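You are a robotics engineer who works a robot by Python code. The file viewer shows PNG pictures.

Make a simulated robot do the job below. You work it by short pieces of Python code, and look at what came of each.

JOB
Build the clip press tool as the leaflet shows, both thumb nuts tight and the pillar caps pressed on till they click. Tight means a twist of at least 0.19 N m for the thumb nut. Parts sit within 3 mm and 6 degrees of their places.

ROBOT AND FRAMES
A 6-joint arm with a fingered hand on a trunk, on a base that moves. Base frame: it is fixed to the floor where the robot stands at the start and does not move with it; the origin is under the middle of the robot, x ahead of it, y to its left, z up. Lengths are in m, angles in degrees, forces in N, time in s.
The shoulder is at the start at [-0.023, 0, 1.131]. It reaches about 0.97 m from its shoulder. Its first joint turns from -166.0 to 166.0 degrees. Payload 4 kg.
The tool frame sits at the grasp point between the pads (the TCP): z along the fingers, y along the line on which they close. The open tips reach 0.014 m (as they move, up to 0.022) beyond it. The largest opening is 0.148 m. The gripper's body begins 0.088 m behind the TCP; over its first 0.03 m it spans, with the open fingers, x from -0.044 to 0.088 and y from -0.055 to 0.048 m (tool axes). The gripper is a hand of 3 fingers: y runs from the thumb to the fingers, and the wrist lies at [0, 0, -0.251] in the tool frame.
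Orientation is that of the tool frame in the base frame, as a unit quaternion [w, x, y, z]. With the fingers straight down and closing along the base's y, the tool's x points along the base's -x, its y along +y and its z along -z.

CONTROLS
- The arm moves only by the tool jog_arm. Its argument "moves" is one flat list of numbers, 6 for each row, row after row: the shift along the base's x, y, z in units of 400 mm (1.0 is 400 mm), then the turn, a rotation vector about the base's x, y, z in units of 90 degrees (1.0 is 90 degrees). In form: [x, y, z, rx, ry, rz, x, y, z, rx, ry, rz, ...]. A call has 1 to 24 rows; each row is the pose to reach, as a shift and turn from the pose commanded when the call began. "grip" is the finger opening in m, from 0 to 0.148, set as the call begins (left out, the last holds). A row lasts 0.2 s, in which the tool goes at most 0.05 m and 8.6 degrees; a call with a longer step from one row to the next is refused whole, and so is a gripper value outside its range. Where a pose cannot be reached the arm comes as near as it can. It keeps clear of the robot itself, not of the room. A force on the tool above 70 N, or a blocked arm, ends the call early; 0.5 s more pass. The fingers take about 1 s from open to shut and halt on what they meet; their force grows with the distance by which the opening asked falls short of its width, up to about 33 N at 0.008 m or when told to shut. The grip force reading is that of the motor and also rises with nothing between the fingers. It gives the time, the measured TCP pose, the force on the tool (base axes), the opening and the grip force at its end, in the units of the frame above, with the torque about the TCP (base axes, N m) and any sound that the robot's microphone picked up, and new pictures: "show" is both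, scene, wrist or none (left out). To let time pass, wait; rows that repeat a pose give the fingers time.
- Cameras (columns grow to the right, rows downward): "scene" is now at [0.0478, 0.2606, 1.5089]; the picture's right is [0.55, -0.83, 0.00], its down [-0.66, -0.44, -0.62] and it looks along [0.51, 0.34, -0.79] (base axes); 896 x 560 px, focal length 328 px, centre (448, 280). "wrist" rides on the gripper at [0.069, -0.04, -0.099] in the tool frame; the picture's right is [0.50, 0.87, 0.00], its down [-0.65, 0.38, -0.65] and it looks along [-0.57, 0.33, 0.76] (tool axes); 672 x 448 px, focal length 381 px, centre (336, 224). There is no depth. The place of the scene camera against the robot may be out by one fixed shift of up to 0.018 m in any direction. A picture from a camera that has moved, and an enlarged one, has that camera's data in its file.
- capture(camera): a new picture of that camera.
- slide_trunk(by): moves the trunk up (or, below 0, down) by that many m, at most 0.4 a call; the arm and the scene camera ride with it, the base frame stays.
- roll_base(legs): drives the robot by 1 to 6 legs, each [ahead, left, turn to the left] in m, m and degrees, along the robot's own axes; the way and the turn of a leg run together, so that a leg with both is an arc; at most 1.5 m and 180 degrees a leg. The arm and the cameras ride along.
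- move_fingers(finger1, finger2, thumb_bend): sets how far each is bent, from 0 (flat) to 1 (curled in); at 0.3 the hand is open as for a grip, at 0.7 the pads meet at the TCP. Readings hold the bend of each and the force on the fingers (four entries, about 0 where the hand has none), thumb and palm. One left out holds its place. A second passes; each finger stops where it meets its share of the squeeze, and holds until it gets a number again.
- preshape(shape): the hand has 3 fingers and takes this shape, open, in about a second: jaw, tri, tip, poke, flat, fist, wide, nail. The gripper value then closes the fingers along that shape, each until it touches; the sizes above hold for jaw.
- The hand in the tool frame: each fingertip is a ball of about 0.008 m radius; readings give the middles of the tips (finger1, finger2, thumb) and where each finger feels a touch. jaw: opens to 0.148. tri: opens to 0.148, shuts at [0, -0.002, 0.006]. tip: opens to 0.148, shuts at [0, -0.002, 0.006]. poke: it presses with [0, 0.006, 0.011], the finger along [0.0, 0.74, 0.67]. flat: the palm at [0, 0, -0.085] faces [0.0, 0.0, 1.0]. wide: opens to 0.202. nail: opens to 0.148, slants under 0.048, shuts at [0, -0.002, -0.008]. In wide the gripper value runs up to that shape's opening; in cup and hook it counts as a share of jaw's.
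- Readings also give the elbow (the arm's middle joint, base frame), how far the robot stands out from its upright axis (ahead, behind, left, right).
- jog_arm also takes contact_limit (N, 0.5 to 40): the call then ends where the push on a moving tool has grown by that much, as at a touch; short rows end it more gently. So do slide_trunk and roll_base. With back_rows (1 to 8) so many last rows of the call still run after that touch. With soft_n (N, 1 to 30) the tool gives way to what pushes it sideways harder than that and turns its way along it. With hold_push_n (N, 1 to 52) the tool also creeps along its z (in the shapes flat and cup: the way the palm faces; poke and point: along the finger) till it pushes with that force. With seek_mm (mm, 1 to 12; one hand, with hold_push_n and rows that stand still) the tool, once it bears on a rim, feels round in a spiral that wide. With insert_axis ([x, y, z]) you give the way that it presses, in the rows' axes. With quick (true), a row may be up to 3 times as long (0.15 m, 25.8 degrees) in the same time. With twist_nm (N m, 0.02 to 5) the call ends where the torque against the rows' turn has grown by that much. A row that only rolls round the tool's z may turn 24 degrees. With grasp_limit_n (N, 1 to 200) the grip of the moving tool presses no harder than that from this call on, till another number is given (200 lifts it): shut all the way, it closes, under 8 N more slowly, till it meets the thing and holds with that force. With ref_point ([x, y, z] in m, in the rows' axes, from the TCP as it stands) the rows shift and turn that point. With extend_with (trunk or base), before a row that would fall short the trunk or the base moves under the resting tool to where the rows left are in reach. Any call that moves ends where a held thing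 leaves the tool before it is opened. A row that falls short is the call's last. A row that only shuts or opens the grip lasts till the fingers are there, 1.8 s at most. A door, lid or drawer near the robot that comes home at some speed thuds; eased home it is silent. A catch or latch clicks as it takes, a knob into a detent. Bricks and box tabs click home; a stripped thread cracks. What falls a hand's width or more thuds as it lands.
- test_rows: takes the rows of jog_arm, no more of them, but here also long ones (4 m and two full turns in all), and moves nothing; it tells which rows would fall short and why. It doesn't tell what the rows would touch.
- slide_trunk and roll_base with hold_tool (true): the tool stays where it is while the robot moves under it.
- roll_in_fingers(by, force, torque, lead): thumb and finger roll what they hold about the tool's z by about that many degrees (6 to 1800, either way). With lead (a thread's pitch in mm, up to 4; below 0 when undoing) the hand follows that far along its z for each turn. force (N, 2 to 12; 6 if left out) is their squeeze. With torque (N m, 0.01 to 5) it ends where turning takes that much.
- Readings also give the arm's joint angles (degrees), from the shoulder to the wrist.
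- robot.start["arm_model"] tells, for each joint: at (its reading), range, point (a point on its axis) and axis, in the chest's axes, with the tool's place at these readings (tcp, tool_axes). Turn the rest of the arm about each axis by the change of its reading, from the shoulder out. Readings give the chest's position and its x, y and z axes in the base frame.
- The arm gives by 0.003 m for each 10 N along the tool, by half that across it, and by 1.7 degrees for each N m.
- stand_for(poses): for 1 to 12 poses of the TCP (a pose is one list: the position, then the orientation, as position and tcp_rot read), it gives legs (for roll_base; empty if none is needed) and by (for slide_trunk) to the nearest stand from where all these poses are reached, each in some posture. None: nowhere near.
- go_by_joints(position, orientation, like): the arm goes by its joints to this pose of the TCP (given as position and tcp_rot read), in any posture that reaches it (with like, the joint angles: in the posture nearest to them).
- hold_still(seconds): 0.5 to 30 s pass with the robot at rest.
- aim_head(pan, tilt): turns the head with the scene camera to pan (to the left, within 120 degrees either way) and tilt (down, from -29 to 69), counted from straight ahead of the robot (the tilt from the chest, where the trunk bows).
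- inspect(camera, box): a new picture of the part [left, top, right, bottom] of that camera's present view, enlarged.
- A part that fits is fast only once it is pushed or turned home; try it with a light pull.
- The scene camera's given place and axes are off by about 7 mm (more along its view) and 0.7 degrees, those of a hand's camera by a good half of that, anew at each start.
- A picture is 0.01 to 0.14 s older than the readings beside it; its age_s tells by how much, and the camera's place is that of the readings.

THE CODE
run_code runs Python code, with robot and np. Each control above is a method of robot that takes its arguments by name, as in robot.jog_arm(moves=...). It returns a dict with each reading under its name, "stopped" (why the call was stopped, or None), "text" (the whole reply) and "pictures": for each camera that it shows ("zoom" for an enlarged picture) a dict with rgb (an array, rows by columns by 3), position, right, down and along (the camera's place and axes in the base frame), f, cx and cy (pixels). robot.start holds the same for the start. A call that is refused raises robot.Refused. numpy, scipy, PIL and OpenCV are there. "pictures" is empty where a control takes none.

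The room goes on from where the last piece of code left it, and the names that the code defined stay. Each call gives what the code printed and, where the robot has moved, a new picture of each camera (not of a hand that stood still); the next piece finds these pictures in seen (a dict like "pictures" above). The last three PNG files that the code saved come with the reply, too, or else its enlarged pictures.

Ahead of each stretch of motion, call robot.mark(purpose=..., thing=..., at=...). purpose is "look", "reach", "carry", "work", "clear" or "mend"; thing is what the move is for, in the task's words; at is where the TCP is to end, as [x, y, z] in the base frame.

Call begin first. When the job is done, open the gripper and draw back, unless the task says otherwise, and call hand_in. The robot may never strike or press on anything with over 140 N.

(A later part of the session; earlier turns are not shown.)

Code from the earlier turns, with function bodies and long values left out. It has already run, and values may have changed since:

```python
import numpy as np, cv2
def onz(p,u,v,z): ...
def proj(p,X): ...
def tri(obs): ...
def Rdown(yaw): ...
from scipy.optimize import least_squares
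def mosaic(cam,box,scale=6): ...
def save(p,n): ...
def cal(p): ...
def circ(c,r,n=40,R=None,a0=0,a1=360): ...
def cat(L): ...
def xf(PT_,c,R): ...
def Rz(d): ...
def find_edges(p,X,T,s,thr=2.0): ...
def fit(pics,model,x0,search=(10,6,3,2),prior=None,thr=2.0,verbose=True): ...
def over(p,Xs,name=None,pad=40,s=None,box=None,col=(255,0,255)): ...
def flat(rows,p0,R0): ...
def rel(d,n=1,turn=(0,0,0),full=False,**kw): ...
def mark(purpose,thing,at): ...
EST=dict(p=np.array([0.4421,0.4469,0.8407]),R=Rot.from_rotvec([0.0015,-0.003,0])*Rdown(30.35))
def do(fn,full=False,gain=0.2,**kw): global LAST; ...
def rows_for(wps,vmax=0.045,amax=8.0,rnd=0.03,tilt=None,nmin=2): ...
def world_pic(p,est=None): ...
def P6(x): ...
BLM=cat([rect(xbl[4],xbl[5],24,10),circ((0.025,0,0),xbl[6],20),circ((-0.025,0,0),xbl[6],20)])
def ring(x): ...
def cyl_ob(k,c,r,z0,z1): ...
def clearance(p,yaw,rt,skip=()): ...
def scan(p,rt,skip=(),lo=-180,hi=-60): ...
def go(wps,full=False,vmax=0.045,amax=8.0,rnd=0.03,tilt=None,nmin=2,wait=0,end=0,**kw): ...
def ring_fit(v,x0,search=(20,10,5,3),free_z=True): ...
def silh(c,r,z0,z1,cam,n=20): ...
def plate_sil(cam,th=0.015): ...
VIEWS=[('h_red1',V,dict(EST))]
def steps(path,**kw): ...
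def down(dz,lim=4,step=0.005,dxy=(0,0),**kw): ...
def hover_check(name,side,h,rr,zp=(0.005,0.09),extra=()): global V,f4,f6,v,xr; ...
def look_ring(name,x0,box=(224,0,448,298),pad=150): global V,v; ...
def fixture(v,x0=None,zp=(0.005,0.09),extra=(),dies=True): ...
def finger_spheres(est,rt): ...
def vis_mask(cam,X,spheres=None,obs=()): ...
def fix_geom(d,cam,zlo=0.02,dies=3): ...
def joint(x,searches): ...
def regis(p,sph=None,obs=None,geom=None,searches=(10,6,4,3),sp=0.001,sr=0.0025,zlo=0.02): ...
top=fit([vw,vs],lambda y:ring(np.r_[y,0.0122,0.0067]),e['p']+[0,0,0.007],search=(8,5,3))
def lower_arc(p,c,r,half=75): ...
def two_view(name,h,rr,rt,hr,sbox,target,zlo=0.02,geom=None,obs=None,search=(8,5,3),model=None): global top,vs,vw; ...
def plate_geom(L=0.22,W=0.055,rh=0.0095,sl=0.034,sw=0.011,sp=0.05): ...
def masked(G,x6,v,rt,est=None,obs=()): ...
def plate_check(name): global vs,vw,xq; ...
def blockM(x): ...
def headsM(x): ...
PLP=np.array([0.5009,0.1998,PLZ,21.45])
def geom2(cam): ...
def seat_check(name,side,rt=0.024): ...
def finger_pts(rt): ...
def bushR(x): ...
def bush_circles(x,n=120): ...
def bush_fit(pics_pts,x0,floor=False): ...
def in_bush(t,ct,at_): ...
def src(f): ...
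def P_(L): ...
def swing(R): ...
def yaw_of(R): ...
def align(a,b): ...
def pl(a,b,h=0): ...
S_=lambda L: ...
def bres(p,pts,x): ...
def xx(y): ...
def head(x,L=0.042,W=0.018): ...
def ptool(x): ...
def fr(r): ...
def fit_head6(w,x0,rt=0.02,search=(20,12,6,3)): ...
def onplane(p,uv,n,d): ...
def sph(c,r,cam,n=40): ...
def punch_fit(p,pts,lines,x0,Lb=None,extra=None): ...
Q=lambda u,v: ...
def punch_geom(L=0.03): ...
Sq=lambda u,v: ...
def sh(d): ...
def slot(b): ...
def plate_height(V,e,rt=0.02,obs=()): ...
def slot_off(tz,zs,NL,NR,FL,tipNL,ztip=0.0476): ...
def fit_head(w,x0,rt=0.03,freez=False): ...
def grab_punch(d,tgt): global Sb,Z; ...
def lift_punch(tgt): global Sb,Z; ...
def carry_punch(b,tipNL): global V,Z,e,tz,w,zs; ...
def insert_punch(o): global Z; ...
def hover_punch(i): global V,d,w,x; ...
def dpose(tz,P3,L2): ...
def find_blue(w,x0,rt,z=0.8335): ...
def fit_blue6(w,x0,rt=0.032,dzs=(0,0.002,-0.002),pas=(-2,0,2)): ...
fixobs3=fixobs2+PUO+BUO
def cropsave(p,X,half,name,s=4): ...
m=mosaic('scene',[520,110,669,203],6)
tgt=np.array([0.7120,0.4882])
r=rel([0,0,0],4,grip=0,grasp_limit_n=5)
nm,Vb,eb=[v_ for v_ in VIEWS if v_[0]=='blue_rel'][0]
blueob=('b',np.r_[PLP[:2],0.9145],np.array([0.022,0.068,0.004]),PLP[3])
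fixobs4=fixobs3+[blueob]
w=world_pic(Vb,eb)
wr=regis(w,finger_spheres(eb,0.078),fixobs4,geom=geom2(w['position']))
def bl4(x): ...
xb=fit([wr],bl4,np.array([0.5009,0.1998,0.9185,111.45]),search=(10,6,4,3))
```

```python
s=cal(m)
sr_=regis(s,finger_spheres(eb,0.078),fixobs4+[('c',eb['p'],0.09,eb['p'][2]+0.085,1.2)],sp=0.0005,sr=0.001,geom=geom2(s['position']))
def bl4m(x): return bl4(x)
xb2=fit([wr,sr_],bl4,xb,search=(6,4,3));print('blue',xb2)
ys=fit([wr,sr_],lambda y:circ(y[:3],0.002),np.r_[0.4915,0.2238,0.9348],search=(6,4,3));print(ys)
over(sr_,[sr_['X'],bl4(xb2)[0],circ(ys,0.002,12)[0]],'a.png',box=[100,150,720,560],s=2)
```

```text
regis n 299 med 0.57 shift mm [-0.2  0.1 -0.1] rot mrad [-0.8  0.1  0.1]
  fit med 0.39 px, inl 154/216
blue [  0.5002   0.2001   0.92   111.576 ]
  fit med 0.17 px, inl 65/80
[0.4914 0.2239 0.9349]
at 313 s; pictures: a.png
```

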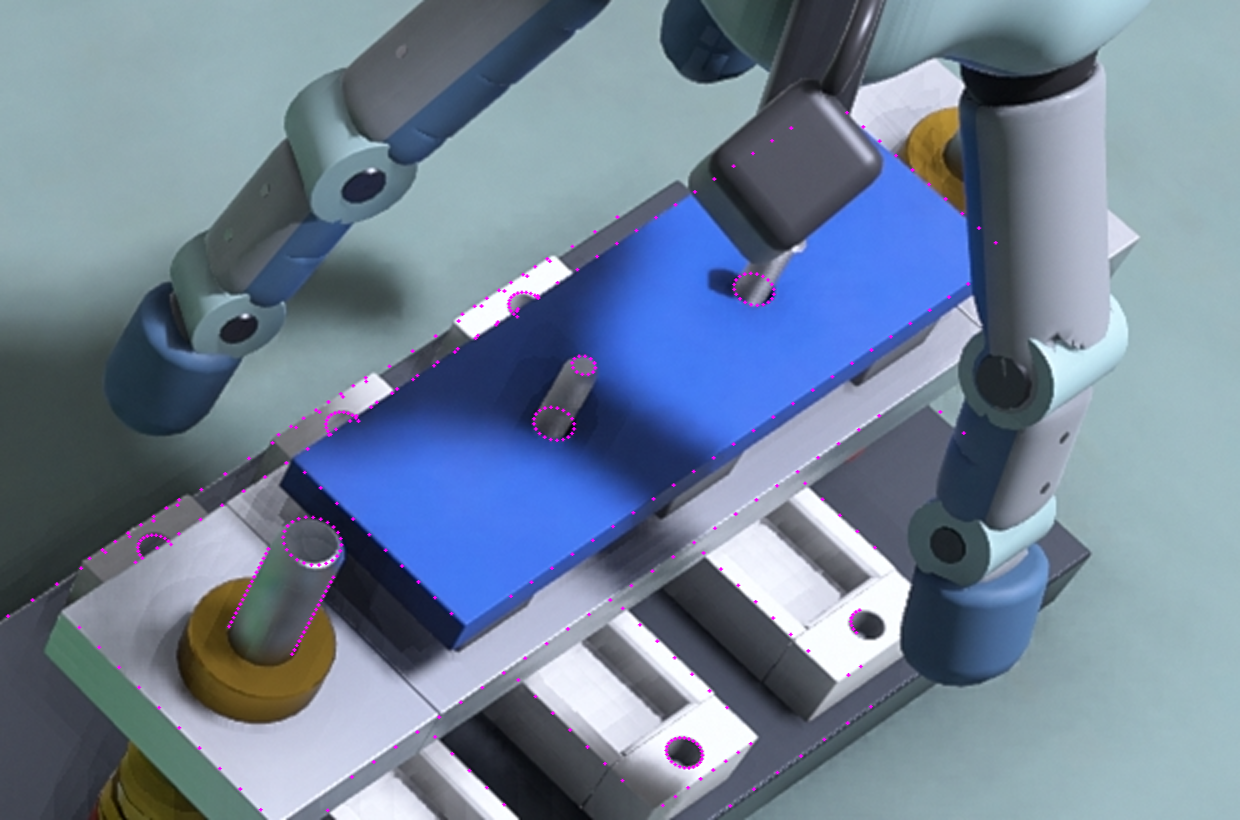

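```python
STL=np.array([0.4915,0.2238,0.9349]);STR=np.array([0.5097,0.1774,0.9349]);XB=xb2.copy()
blueob=('b',np.r_[XB[:2],XB[2]-0.004],np.array([0.022,0.068,0.004]),XB[3]-90);fixobs4=fixobs3+[blueob]
def geom3(cam): return cat([geom2(cam),bl4(XB)])
def carry_rows(pre,wps,**kw):
    # a few straight lifting rows, then a flowing path, all in one call
    p0,R0=EST['p'].copy(),EST['R'];rows=[(p0+np.array([0,0,z]),R0) for z in pre]
    EST['p']=rows[-1][0].copy()
    try: rows+=rows_for(wps,kw.pop('vmax',0.045),8.0,0.03,kw.pop('tilt',None),2)
    finally: EST['p']=p0
    assert len(rows)<=24
    return do(robot.jog_arm,False,moves=flat(rows,p0,R0),**kw)
hW=np.array([-0.0005,0.0010,0.0035])
tg=STR[:2]-Rdown(-8).apply(hW)[:2]
mark('carry','washer',np.r_[tg,0.936])
r=carry_rows([0.004,0.012],[(np.r_[EST['p'][:2],0.90],-3),(np.r_[0.60,0.32,0.98],-6),(np.r_[tg,0.98],-8),(np.r_[tg,0.954],-8)]);fr(r)
d=two_view('washA_h',hW,(0.0098,0.0033),0.016,(0.010,-0.007,-0.003),[520,110,669,203],STR,geom=geom3,obs=fixobs4)
```

```text
t 316.3 p [0.5094 0.1767 0.9554] yaw -7.57 zax [ 0.0019 -0.0021] F [-0.4, 0.3, 0.2] T [-0.01, 0.04, -0.03] w 0.0131 g 4.9 stop None
    {'touch': [[0.0086, 0.0048, 0.0065], [-0.0089, 0.0056, 0.006], [0.0003, -0.0079, 0.0048]]}
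    meas-est mm [0.3 0.2 1.4] deg [-0.12 -0.11  0.43]
   F [-0.4, 0.3, 0.2] ff [4.2, 5.0, 0.0, 0.1, 5.5, 0.0] bend [0.66, 0.65, 0.67] tips [[0.0129, 0.0083, 0.0061], [-0.0139, 0.0079, 0.006], [0.0001, -0.0148, 0.0073]] touch [[0.0086, 0.0048, 0.0065], [-0.0089, 0.0056, 0.006], [0.0003, -0.0079, 0.0048]] g 4.9 p [0.5094, 0.1767, 0.9554]
  regis n 266 med 0.67 shift mm [0.7 0.1 0.4] rot mrad [ 1.4 -0.1 -5.3]
  regis n 429 med 0.49 shift mm [-0.2  0.2 -0.1] rot mrad [-0.7  0.2  0.1]
  fit med 0.70 px, inl 84/160
  fit med 0.73 px, inl 37/80
top [0.5095 0.1778 0.9521] wrist only [0.5103 0.1782] start [0.5104 0.1775 0.9512] target [0.5097 0.1774 0.9349] TCP [0.5091 0.1765 0.9543] 
 offset mm [  0.2  -0.4 -17.2]
at 316 s; pictures: scene, wrist, a.png, b.png
```

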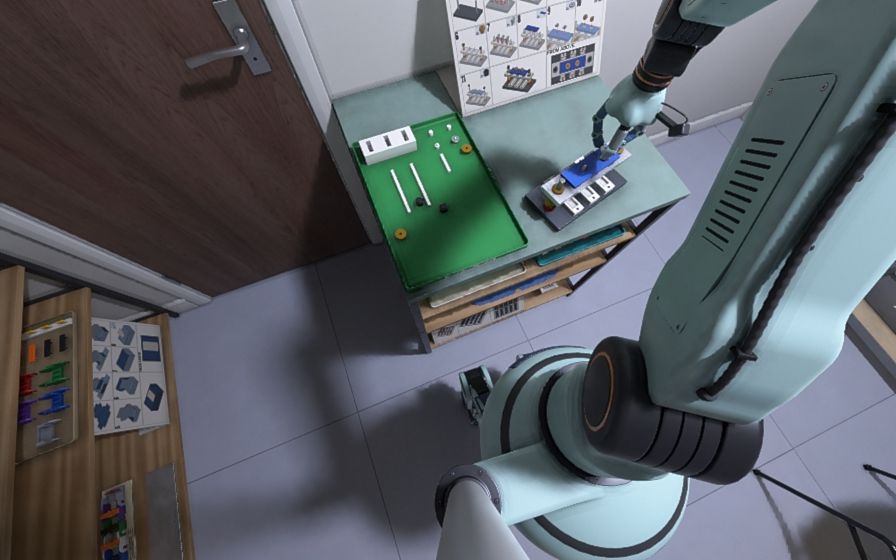

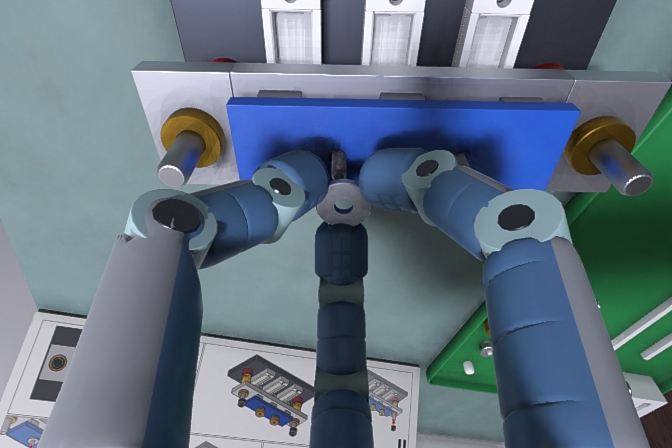

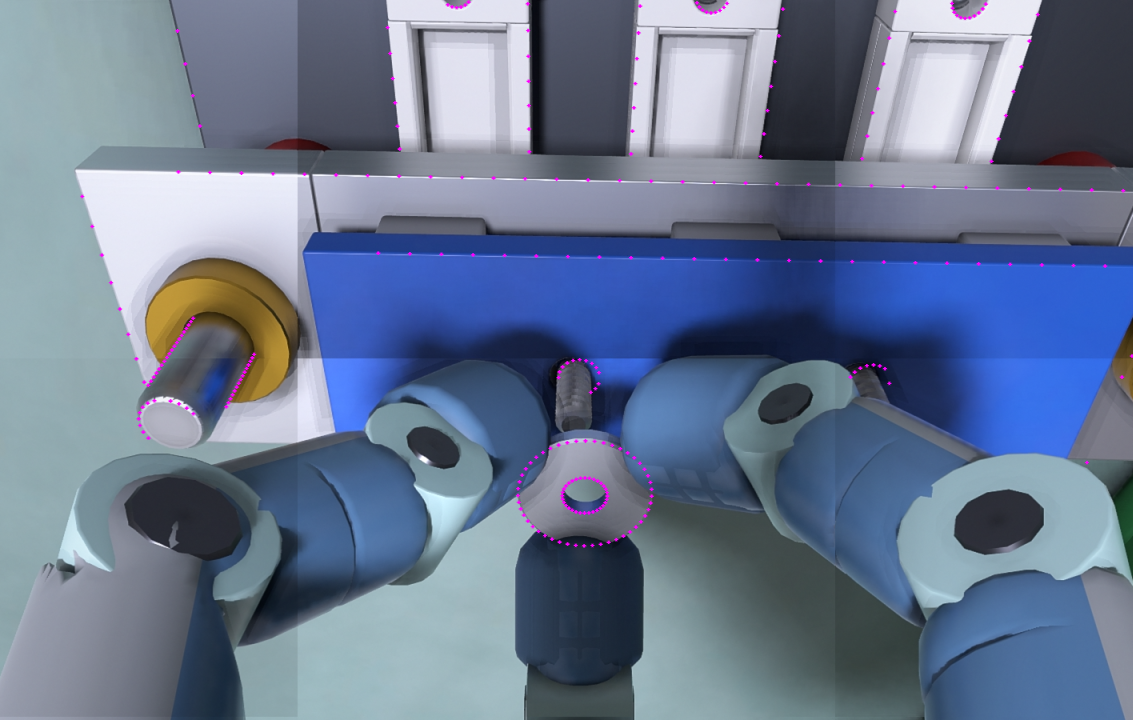

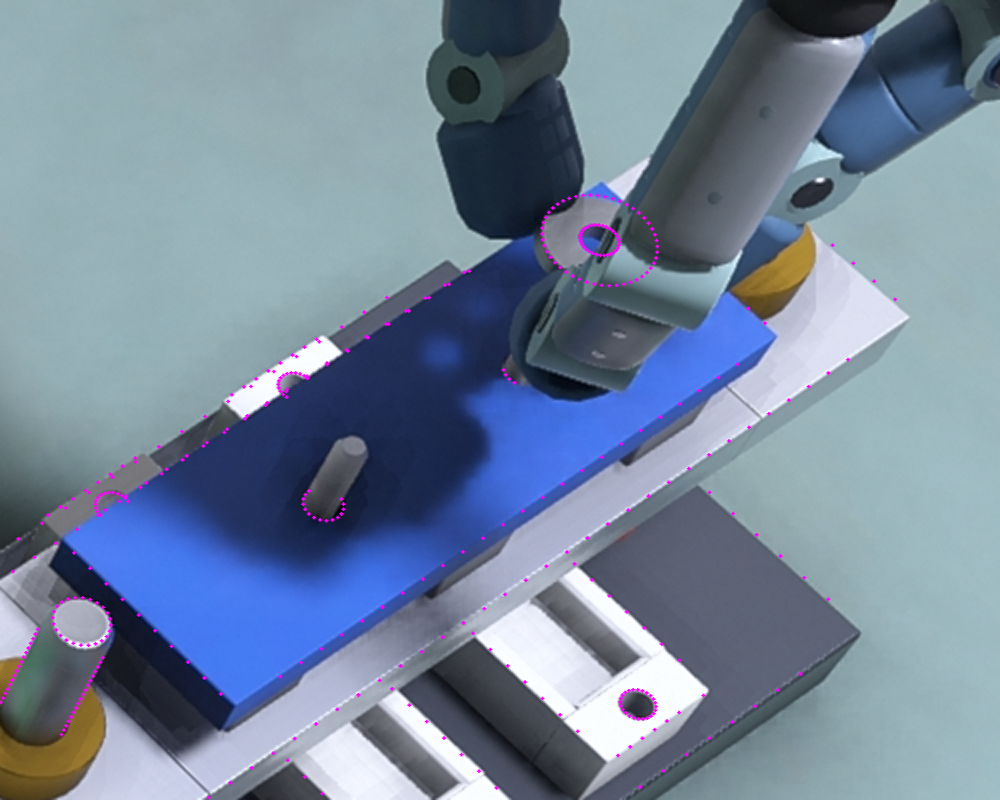

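```python
nm,V2,e2=VIEWS[-1]
w2=world_pic(V2,e2)
hob=('c',e2['p'],0.010,e2['p'][2]-0.007,e2['p'][2]-0.003)
w2r=regis(w2,finger_spheres(e2,0.016),fixobs4+[hob],geom=geom2(w2['position']))
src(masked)
def mfit(pics,sphs,model,x0,obs=(),search=(10,6,4,3)):
    x=np.array(x0,float)
    for s in search:
        X,T=model(x);E=[]
        for p,sp in zip(pics,sphs):
            e,n,ok=find_edges(p,X,T,s,2.0);ok=ok&vis_mask(p['position'],X,sp,obs);E.append((e,n,ok))
        def res(y):
            X=model(y)[0];return np.concatenate([(((proj(p,X)-e)*n).sum(1))[ok] for p,(e,n,ok) in zip(pics,E)])
        sol=least_squares(res,x,loss='cauchy',f_scale=max(0.6,s/5),x_scale='jac');x=sol.x
    print('  mfit med %.2f n %s'%(np.median(np.abs(sol.fun)),[int(o.sum()) for _,_,o in E]));return x
xb3=mfit([wr,w2r],[finger_spheres(eb,0.078),finger_spheres(e2,0.016)],bl4,np.array([0.5005,0.1992,0.9188,111.5]),search=(14,8,5,3));print(xb3)
def stud_sides(c,cam,z0=0.921,z1=0.932,r=0.003,n=12):
    d=np.r_[cam[:2]-c[:2],0];d/=np.linalg.norm(d);s=np.array([-d[1],d[0],0])
    Z=np.linspace(z0,z1,n);X=np.concatenate([np.c_[np.tile(c[:2]+k*r*s[:2],(n,1)),Z] for k in(1,-1)])
    return X,np.tile([0,0,1.0],(2*n,1))
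q,im=over(w2r,[bl4(xb3)[0],circ(STR,0.002,12)[0],stud_sides(STR,w2r['position'])[0]],'a.png',box=[860,380,1200,720],s=3)
```

```text
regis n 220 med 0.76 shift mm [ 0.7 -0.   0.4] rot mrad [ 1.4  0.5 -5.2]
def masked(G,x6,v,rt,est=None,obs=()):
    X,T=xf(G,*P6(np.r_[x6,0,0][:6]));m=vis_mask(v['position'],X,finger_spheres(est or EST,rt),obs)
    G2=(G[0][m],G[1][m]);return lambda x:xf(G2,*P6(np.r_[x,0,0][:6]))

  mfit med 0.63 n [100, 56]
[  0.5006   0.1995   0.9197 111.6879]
at 316 s; pictures: a.png
```

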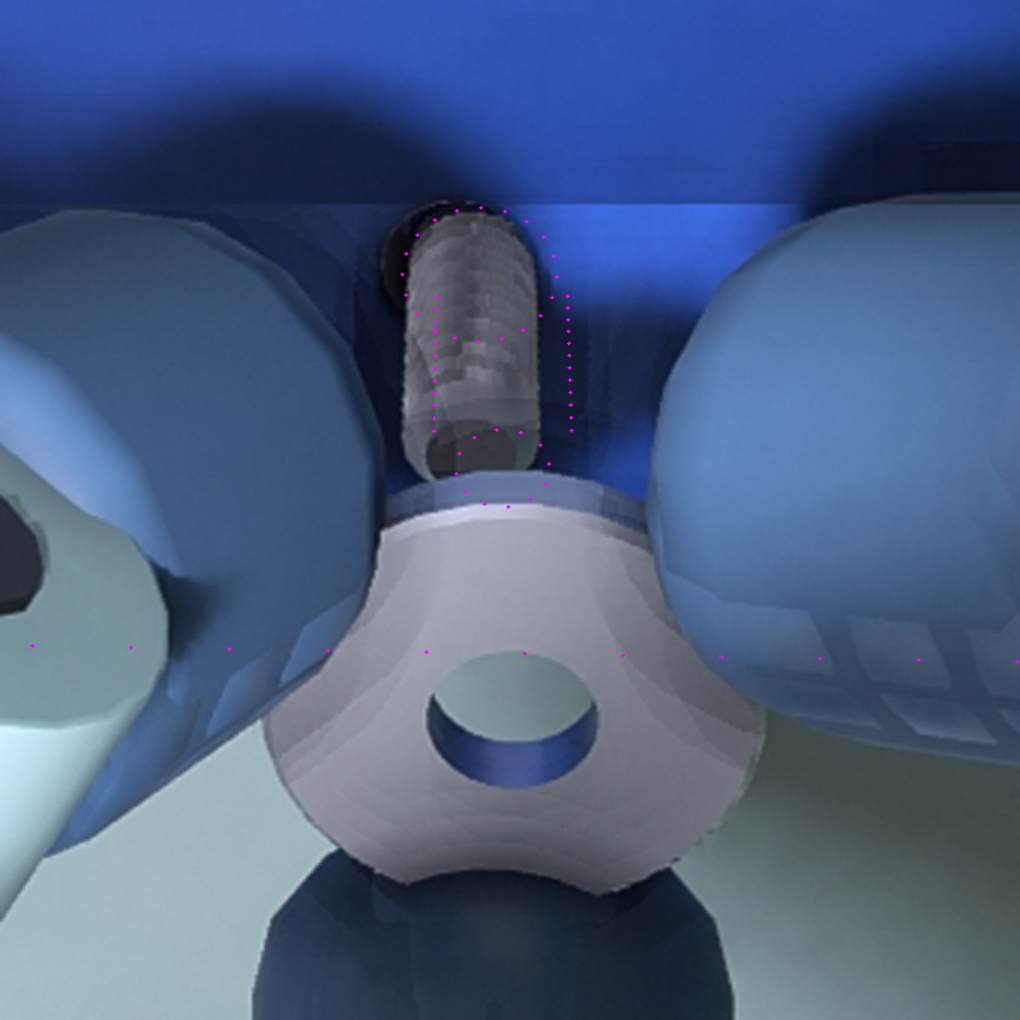

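```python
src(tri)
uv1=proj(wr,np.array([0.5096,0.1775,0.9348]));uv2=np.array([860+471/3,380+457/3])
def tri2(L):
    A=np.zeros((3,3));b=np.zeros(3);rays=[]
    for p,uv in L:
        d=p['along']+p['right']*(uv[0]-p['cx'])/p['f']+p['down']*(uv[1]-p['cy'])/p['f'];d=d/np.linalg.norm(d)
        M=np.eye(3)-np.outer(d,d);A+=M;b+=M@p['position'];rays.append((M,p['position']))
    X=np.linalg.solve(A,b);return X,[round(1000*np.linalg.norm(M@(X-c)),2) for M,c in rays]
X,e_=tri2([(wr,uv1),(w2r,uv2)]);print(X,e_)
for z in (0.933,0.934,0.935): print(z,onz(w2r,*uv2,z))
sph=finger_spheres(e2,0.016);sph=(sph[0],sph[1]-0.004)
# washer: hole + visible rim, free position, radii fixed
for ro,ri in((0.0100,0.0033),(0.0100,0.0034)):
    xw=mfit([w2r],[sph],lambda y:ring(np.r_[y,ro,ri]),top,search=(6,4,3));print(ro,ri,xw)
uvh=np.array([860+512.5/3,380+719/3])
for z in (0.950,0.951,0.952): print(z,onz(w2r,*uvh,z), 'hole R',np.linalg.norm(onz(w2r,860+426/3,380+719/3,z)-onz(w2r,860+599/3,380+719/3,z))/2,'outer R',np.linalg.norm(onz(w2r,860+263/3,380+720/3,z)-onz(w2r,860+766/3,380+720/3,z))/2)
print('TCP',e2['p'],'touch-based washer centre',e2['p']+(w2r['position']-w2['position'])+e2['R'].apply([0,0.0008,0.0058]))
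print('thickness',(onz(w2r,860+512/3,380+787/3,0.951)))
for t in (0.002,0.0025,0.003): print(t,(proj(w2r,onz(w2r,860+512/3,380+787/3,0.951)-[0,0,t])-[860,380])*3)
save(im,'a.png')
```

```text
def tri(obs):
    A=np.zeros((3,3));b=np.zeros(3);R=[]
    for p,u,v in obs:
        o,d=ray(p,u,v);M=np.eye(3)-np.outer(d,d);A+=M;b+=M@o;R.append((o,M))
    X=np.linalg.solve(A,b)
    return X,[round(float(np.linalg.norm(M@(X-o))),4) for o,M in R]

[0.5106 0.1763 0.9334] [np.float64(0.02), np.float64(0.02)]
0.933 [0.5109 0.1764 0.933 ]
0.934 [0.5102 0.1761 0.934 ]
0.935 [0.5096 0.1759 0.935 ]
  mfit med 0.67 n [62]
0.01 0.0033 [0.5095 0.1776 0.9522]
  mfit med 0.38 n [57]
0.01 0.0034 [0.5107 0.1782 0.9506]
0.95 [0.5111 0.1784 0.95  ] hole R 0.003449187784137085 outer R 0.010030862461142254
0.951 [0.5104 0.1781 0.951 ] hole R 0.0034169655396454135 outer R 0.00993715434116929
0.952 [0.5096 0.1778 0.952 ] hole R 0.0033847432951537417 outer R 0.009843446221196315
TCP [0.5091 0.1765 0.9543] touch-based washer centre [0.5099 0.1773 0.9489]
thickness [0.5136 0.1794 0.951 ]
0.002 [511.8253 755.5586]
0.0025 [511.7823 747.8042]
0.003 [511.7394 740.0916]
at 316 s; pictures: a.png
```

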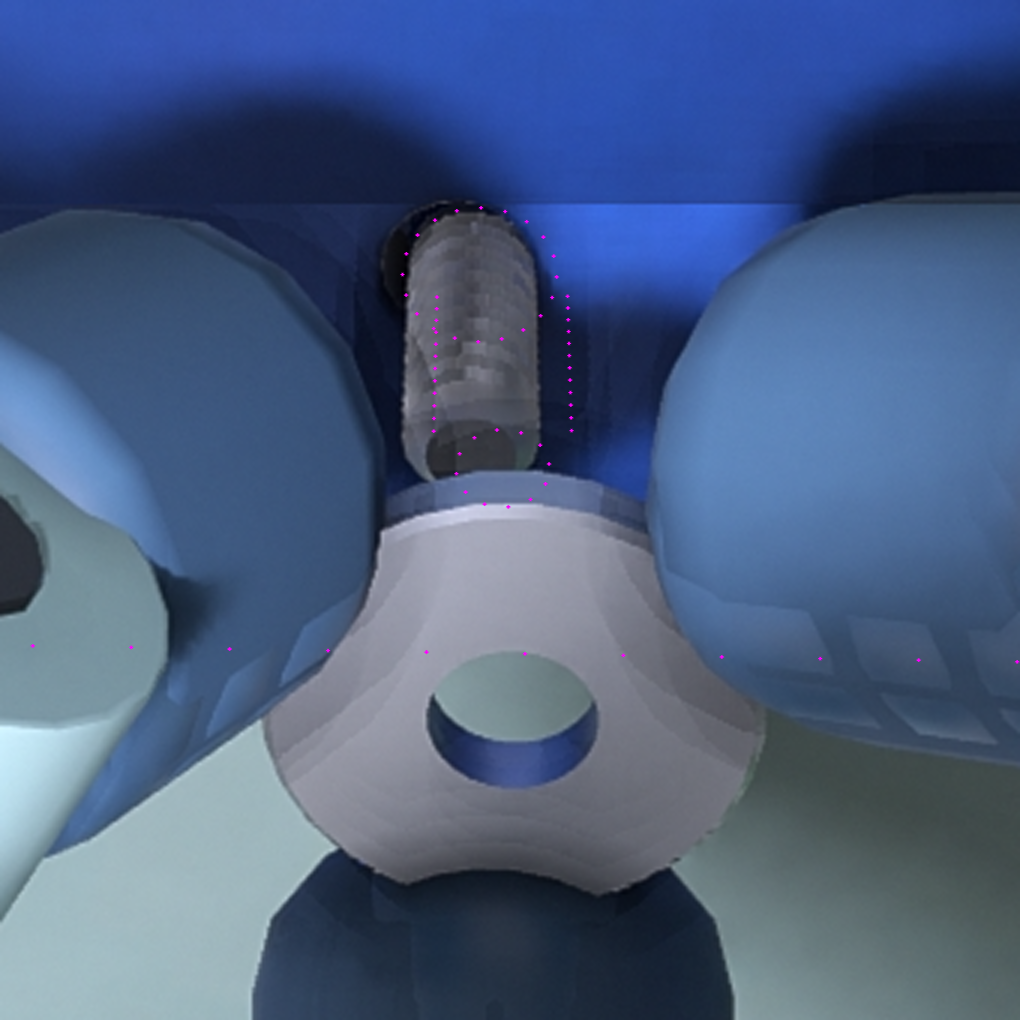

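```python
STR=np.array([0.5106,0.1763,0.9334]);STL=STR+np.r_[Rz(21.45).apply([0,0.05,0])]
r=down(EST['p'][2]-0.9342,lim=2.5,step=0.005,dxy=(0.0003,-0.0018));fr(r)
V=mosaic('wrist',[224,0,448,298],3);VIEWS.append(('washA_on',V,dict(EST)))
save(cv2.resize(V['rgb'][300:800,100:600],(1000,1000),interpolation=cv2.INTER_CUBIC),'a.png')
```

```text
t 317.8 p [0.5093 0.1745 0.9348] yaw -7.68 zax [ 0.0037 -0.0043] F [0.3, -1.3, 1.3] T [0.0, 0.01, -0.01] w 0.0131 g 5.1 stop None
    {'touch': [[0.0082, 0.0052, 0.0061], [-0.009, 0.0058, 0.0059], [0.0, -0.0082, 0.0058]]}
    tips [[0.0129, 0.0083, 0.0061], [-0.0139, 0.0079, 0.006], [0.0001, -0.0148, 0.0073]] ff [4.2, 5.0, 0.0, 0.0, 5.3, 0.1] bend [0.66, 0.65, 0.67] J [28.9, 28.8, 0.0, 102.7, 5.2, 42.0, -114.8]
    meas-est mm [-0.1 -0.2  0.6] deg [-0.22 -0.19  0.23]
    went 19.5 of 20.1 mm
   F [0.3, -1.3, 1.3] ff [4.2, 5.0, 0.0, 0.0, 5.3, 0.1] bend [0.66, 0.65, 0.67] tips [[0.0129, 0.0083, 0.0061], [-0.0139, 0.0079, 0.006], [0.0001, -0.0148, 0.0073]] touch [[0.0082, 0.0052, 0.0061], [-0.009, 0.0058, 0.0059], [0.0, -0.0082, 0.0058]] g 5.1 p [0.5093, 0.1745, 0.9348]
at 318 s; pictures: scene, wrist, a.png
```

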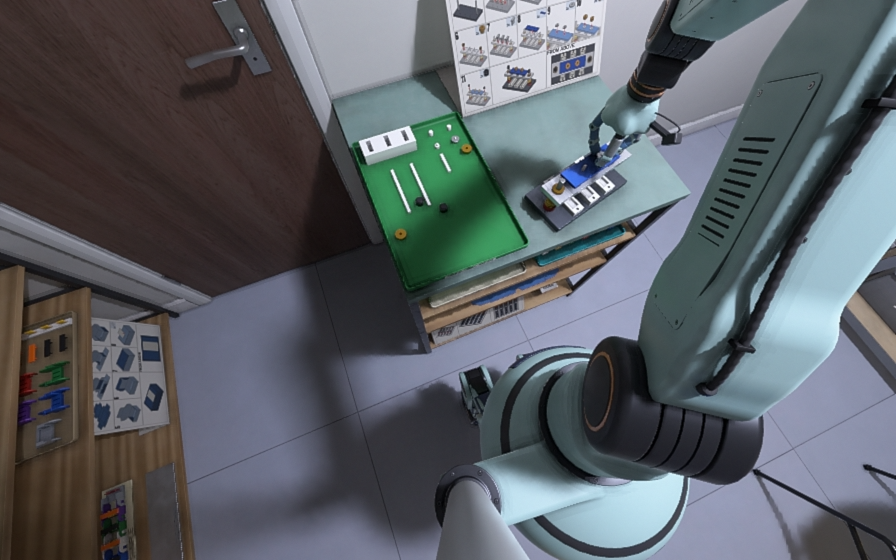

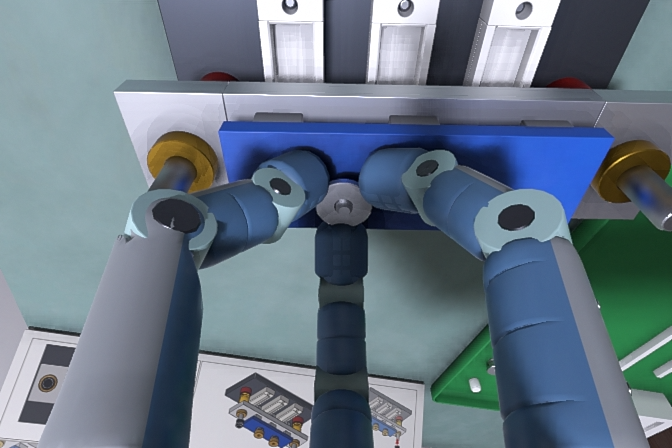

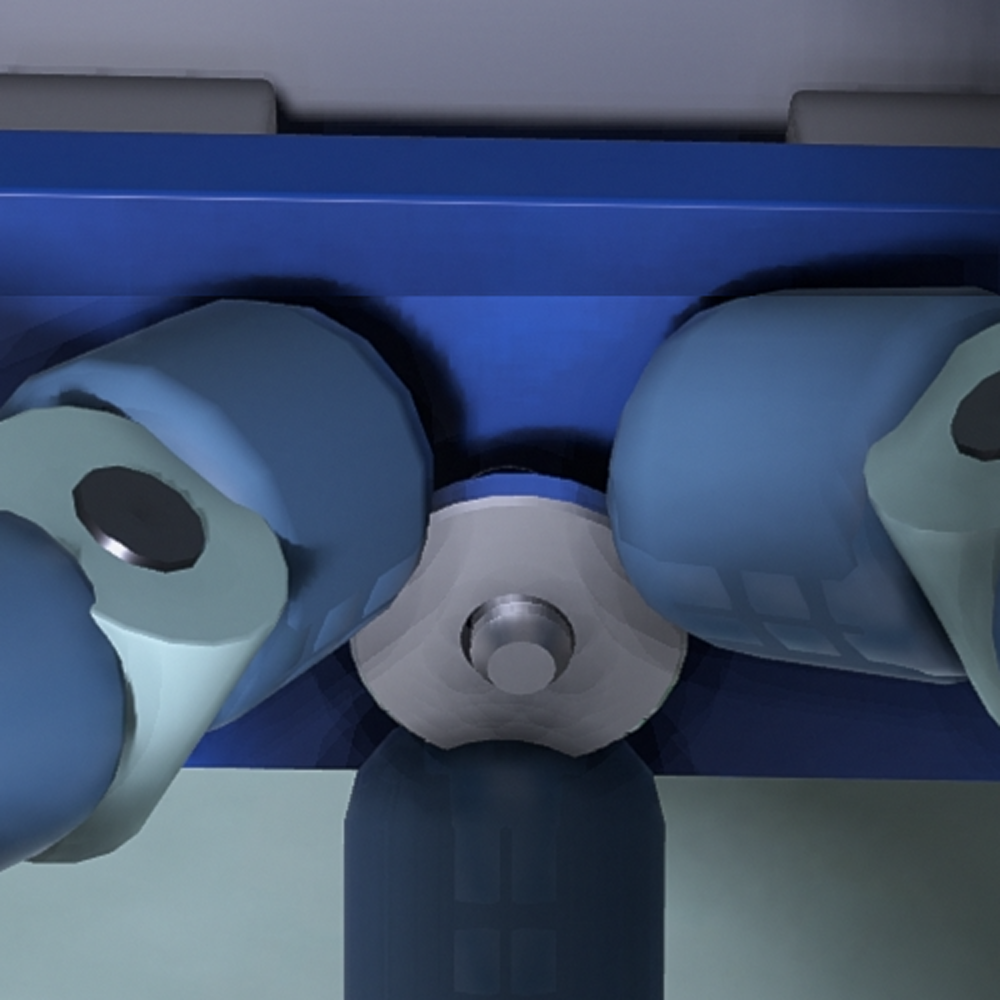

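```python
print('TCP at insertion',EST['p'],'stud',STR)
INS=EST['p'][:2]-STR[:2]
mark('clear','washer',np.r_[EST['p'][:2],0.96])
r=rel([0,0,0],2,grip=0.032);fr(r)
V=mosaic('wrist',[224,0,448,298],3);VIEWS.append(('washA_rel',V,dict(EST)))
save(cv2.resize(V['rgb'][300:800,100:600],(1000,1000),interpolation=cv2.INTER_CUBIC),'b.png')
wB=np.array([0.7184,0.4387])
mark('reach','washer',np.r_[wB,0.84])
r=go([(np.r_[EST['p'][:2],0.98],-8),(np.r_[0.62,0.31,0.98],-8),(np.r_[wB,0.90],-8),(np.r_[wB,0.868],-8)]);fr(r)
xw=look_ring('washB',[0.7184,0.4387,0.8362,0.010,0.0028])
```

```text
TCP at insertion [0.5094 0.1747 0.9343] stud [0.5106 0.1763 0.9334]
t 319.0 p [0.5094 0.1744 0.935 ] yaw -7.68 zax [ 0.0037 -0.0043] F [-0.2, 0.0, 0.2] T [-0.01, 0.0, 0.0] w 0.0334 g 0.2 stop None
    {'mean force': [-0.06, -0.2, 0.06]}
    meas-est mm [-0.  -0.3  0.7] deg [-0.18 -0.15  0.19]
   F [-0.2, 0.0, 0.2] ff [0.2, 0.0, 0.0, 0.0, 0.1, 0.0] bend [0.61, 0.61, 0.61] tips [[0.0208, 0.0124, 0.006], [-0.0208, 0.0116, 0.0067], [-0.0001, -0.0241, 0.006]] touch None g 0.2 p [0.5094, 0.1744, 0.935]
t 321.9 p [0.7193 0.438  0.8682] yaw -8.26 zax [0.0021 0.0019] F [0.0, 0.2, -0.4] T [0.03, 0.0, 0.0] w 0.033 g 0.2 stop None
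    meas-est mm [ 0.9 -0.7  0.2] deg [ 0.11 -0.12 -0.26]
   F [0.0, 0.2, -0.4] ff [0.0, 0.1, 0.0, 0.0, 0.1, 0.0] bend [0.61, 0.61, 0.61] tips [[0.0208, 0.0124, 0.006], [-0.0208, 0.0116, 0.0067], [-0.0001, -0.0241, 0.006]] touch None g 0.2 p [0.7193, 0.438, 0.8682]
  fit med 0.38 px, inl 57/80
  fit med 0.33 px, inl 58/80
washB [0.7184, 0.4387, 0.8362] free z [0.7189 0.4383 0.8356] fixed z [0.7186 0.4381 0.8362 0.0099 0.0026] tool [-0.     -0.0005  0.0318]
at 322 s; pictures: scene, wrist, b.png, a.png
```

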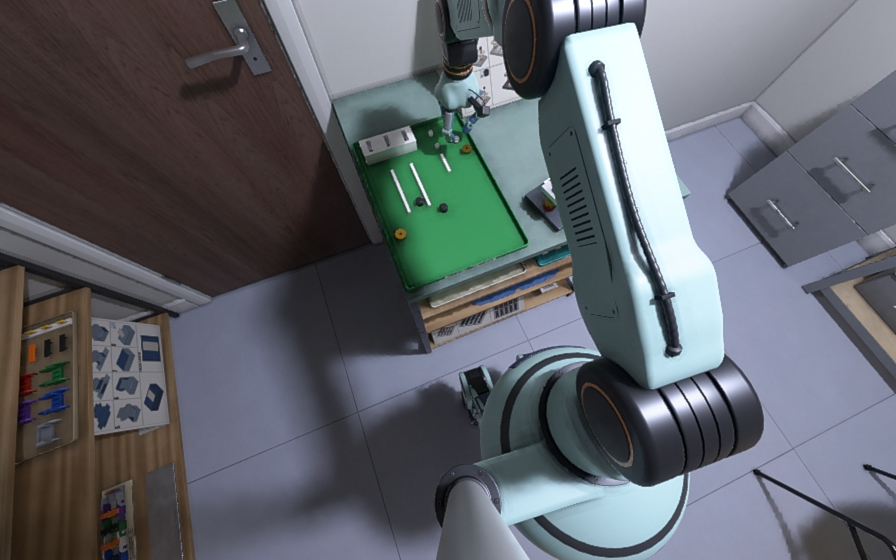

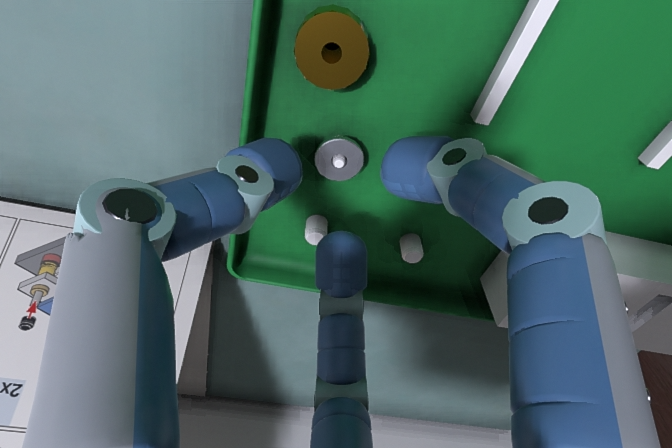

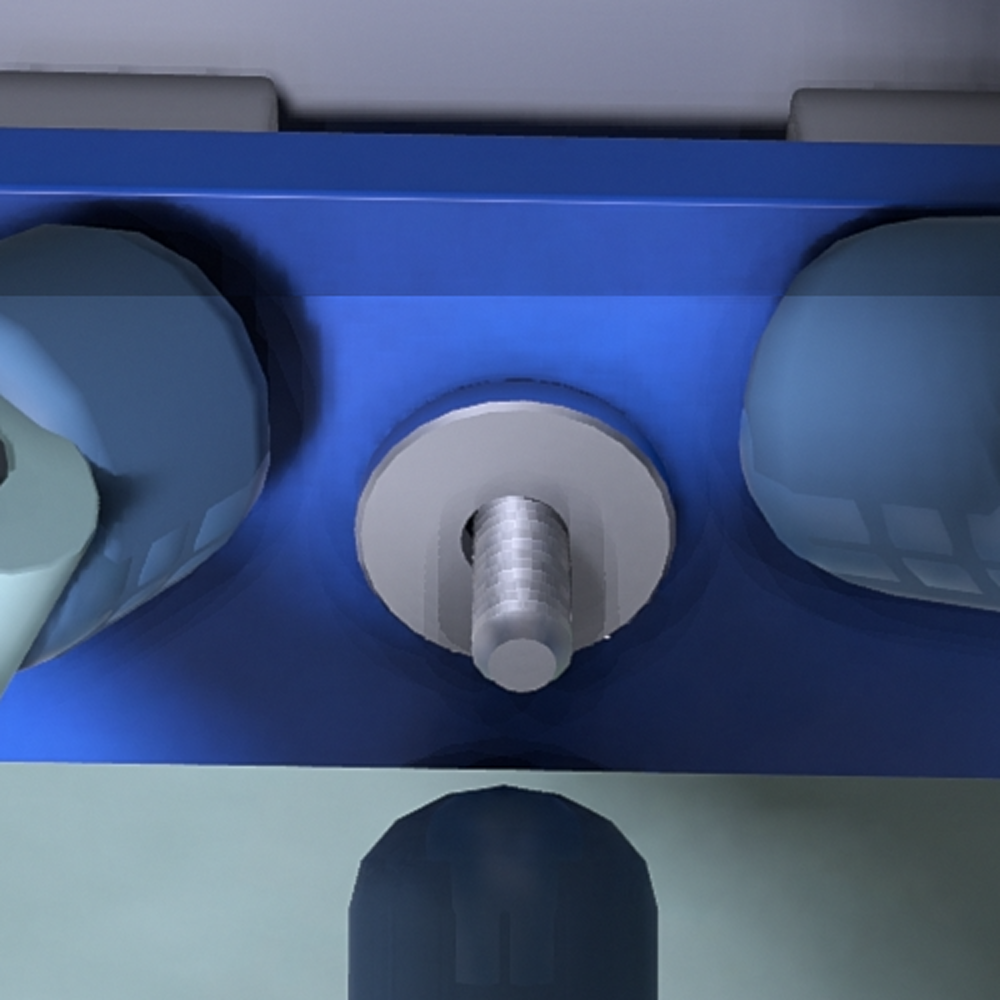

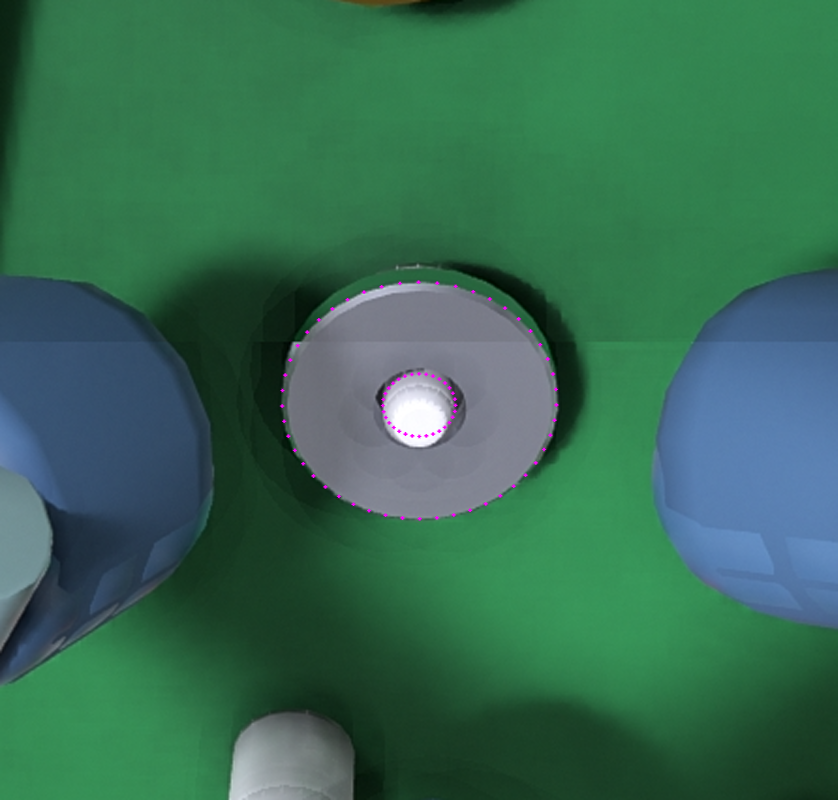

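```python
N2V=(V,dict(EST));v=world_pic(V)
xn=ring_fit(v,[0.680,0.4205,0.839,0.0122,0.0033]);xn2=ring_fit(v,[0.680,0.4205,0.839,0.0122,0.0033],free_z=False);print('nut2',xn,xn2)
over(v,[ring(xn2)[0]],'b.png',pad=80)
tgt=np.array([0.7185,0.4375])
r=down(EST['p'][2]-0.8393,lim=2.5,step=0.006,dxy=tgt-EST['p'][:2]);fr(r)
if not r['stopped'] or r['position'][2]<0.841:
    r=rel([0,0,0],4,grip=0,grasp_limit_n=5);fr(r)
xw=look_ring('washBgrip',[0.7186,0.4381,0.8362,0.010,0.0033],pad=200)
```

```text
fit med 0.45 px, inl 63/80
  fit med 0.18 px, inl 71/80
nut2 [0.6799 0.4197 0.839  0.0122 0.0033] [0.6799 0.4197 0.839  0.0122 0.0034]
t 323.5 p [0.7191 0.4383 0.8394] yaw -8.26 zax [0.0041 0.0017] F [0.4, 0.5, 0.0] T [0.01, 0.01, -0.02] w 0.033 g 0.1 stop None
    tips [[0.0208, 0.0124, 0.006], [-0.0208, 0.0116, 0.0067], [-0.0001, -0.0241, 0.006]] ff [0.1, 0.1, 0.0, 0.1, 0.0, 0.0] bend [0.61, 0.61, 0.61] J [-1.9, 56.7, 0.0, 61.9, -0.2, 53.9, -79.8]
    meas-est mm [0.6 0.8 0.1] deg [ 0.08 -0.21 -0.21]
    went 28.6 of 28.7 mm
   F [0.4, 0.5, 0.0] ff [0.1, 0.1, 0.0, 0.1, 0.0, 0.0] bend [0.61, 0.61, 0.61] tips [[0.0208, 0.0124, 0.006], [-0.0208, 0.0116, 0.0067], [-0.0001, -0.0241, 0.006]] touch None g 0.1 p [0.7191, 0.4383, 0.8394]
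t 325.3 p [0.7192 0.4384 0.8392] yaw -8.26 zax [0.0041 0.0017] F [0.9, 0.7, 1.3] T [-0.01, -0.01, -0.01] w 0.0174 g 4.3 stop None
    {'mean force': [0.57, 0.23, 0.28], 'touch': [[0.0081, 0.0054, 0.0054], [-0.0082, 0.0043, 0.0059], [-0.0005, -0.0102, 0.0046]]}
    meas-est mm [ 0.6  0.7 -0.1] deg [ 0.06 -0.17 -0.17]
   F [0.9, 0.7, 1.3] ff [4.3, 4.9, 0.0, 0.1, 3.8, 0.0] bend [0.66, 0.66, 0.65] tips [[0.0128, 0.0075, 0.0046], [-0.013, 0.0067, 0.0058], [0.0007, -0.0158, 0.0049]] touch [[0.0081, 0.0054, 0.0054], [-0.0082, 0.0043, 0.0059], [-0.0005, -0.0102, 0.0046]] g 4.3 p [0.7192, 0.4384, 0.8392]
  fit med 0.64 px, inl 40/80
  fit med 0.55 px, inl 37/80
washBgrip [0.7186, 0.4381, 0.8362] free z [0.7189 0.4381 0.8353] fixed z [0.7182 0.438  0.8362 0.0099 0.0031] tool [0.0005 0.0001 0.0031]
at 325 s; pictures: scene, wrist, b.png, a.png
```

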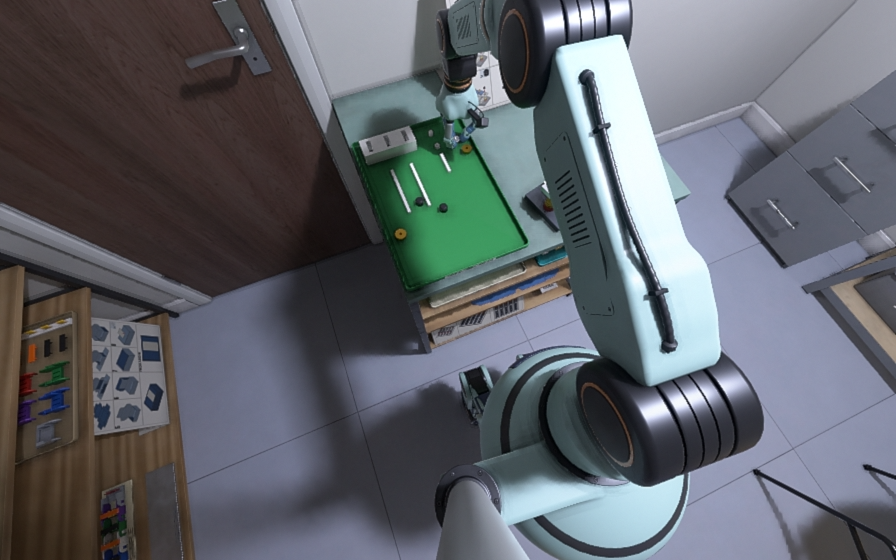

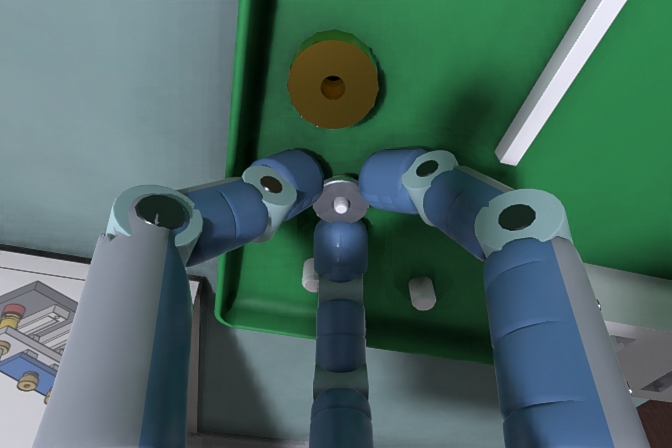

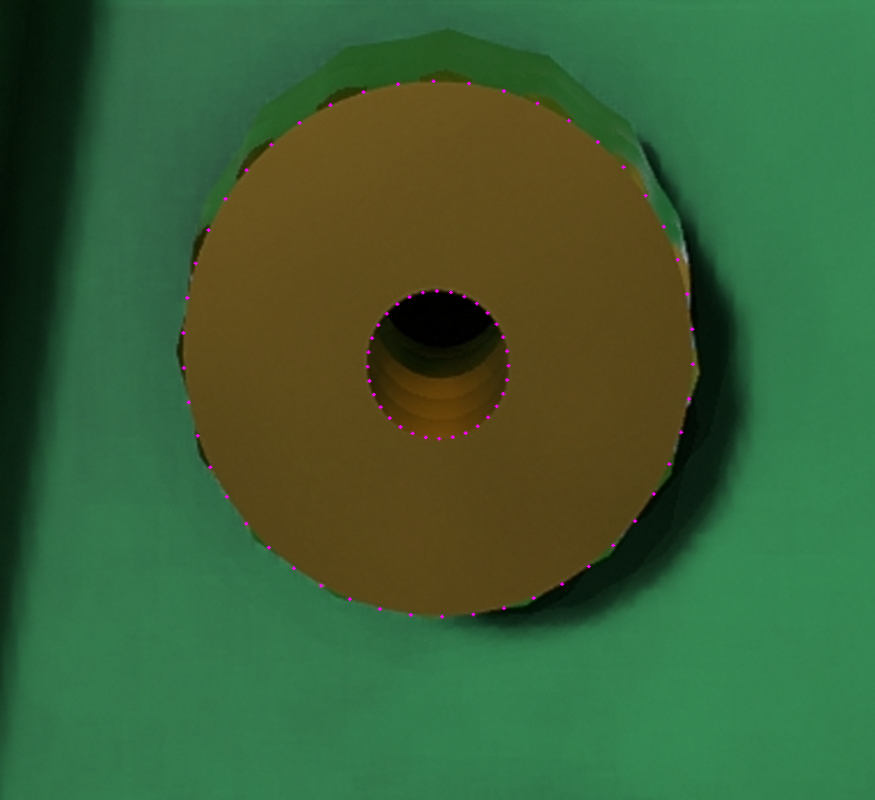

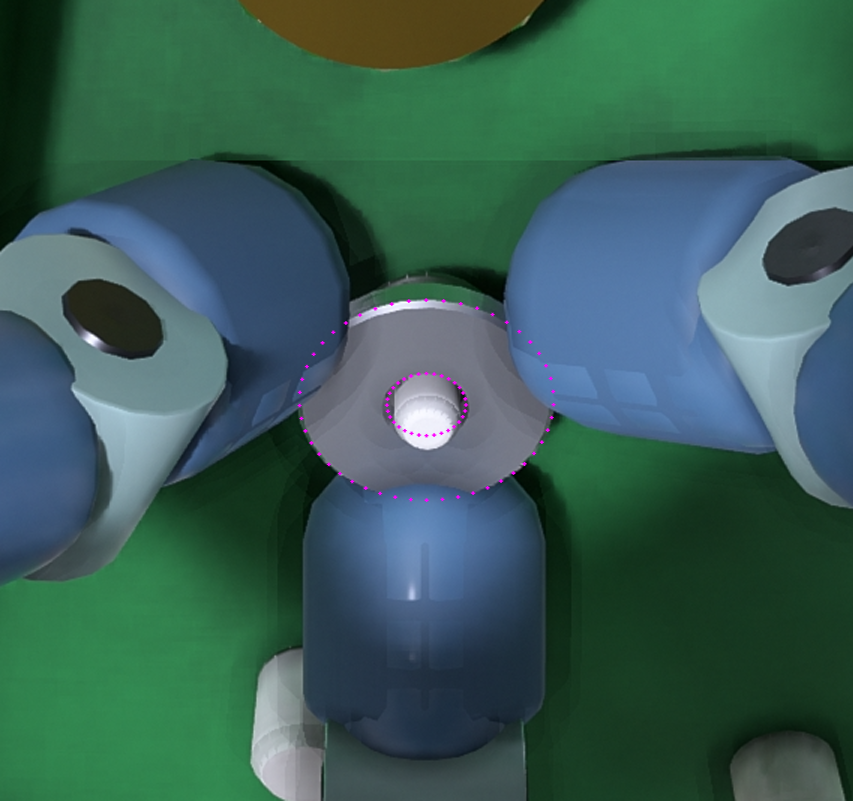

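```python
NUT2=np.array([0.6799,0.4197,0.839])
tg=STL[:2]+INS+np.array([0.0007,0.0006])
mark('carry','washer',np.r_[tg,0.934])
r=carry_rows([0.004,0.012],[(np.r_[EST['p'][:2],0.90],-8),(np.r_[0.59,0.32,0.98],-8),(np.r_[tg,0.98],-8),(np.r_[tg,0.954],-8)]);fr(r)
def stud_look(name,ST,rt,hob,box=(860,380,1200,720)):
    global w2r,w2,e2,V2
    V2=mosaic('wrist',[0,0,672,448],3);e2=dict(EST);VIEWS.append((name,V2,e2));w2=world_pic(V2,e2)
    w2r=regis(w2,finger_spheres(e2,rt),fixobs4+[('c',e2['p'],hob[0],e2['p'][2]+hob[1],e2['p'][2]+hob[2])],geom=geom2(w2['position']))
    return over(w2r,[circ(ST,0.002,12)[0],stud_sides(ST,w2r['position'])[0]],'a.png',box=list(box),s=3)
q,im=stud_look('washB_h',STL,0.016,(0.010,-0.007,-0.003))
sph=finger_spheres(e2,0.016);sph=(sph[0],sph[1]-0.004)
c0=e2['p']+e2['R'].apply([0,0,0.0035])+(w2r['position']-w2['position'])
xw=mfit([w2r],[sph],lambda y:ring(np.r_[y,0.010,0.0034]),c0,search=(10,6,4,3));print('washer',xw,'start',c0,'stud',STL,'offset mm',(STL-xw)*1000)
over(w2r,[circ(STL,0.002,12)[0],stud_sides(STL,w2r['position'])[0],ring(np.r_[xw,0.010,0.0034])[0]],'a.png',box=[860,380,1200,720],s=3);
```

```text
t 328.3 p [0.492  0.2214 0.9539] yaw -8.02 zax [-0.0017  0.0041] F [0.2, -0.5, 0.2] T [-0.04, -0.01, -0.02] w 0.0174 g 5.0 stop None
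    {'touch': [[0.0072, 0.0049, 0.0052], [-0.0075, 0.0034, 0.0062], [-0.0007, -0.0097, 0.0054]]}
    meas-est mm [ 0.2 -0.4 -0.1] deg [ 0.24  0.1  -0.02]
   F [0.2, -0.5, 0.2] ff [4.1, 4.5, 0.0, 0.1, 4.2, 0.1] bend [0.66, 0.66, 0.65] tips [[0.0128, 0.0075, 0.0046], [-0.013, 0.0067, 0.0058], [0.0007, -0.0158, 0.0049]] touch [[0.0072, 0.0049, 0.0052], [-0.0075, 0.0034, 0.0062], [-0.0007, -0.0097, 0.0054]] g 5.0 p [0.492, 0.2214, 0.9539]
  regis n 220 med 0.67 shift mm [ 0.   0.2 -0.1] rot mrad [3.2 0.5 2.9]
  mfit med 0.59 n [57]
washer [0.493  0.2227 0.9481] start [0.4919 0.2219 0.9504] stud [0.4923 0.2228 0.9334] offset mm [ -0.734    0.1405 -14.7239]
at 328 s; pictures: scene, wrist, a.png
```

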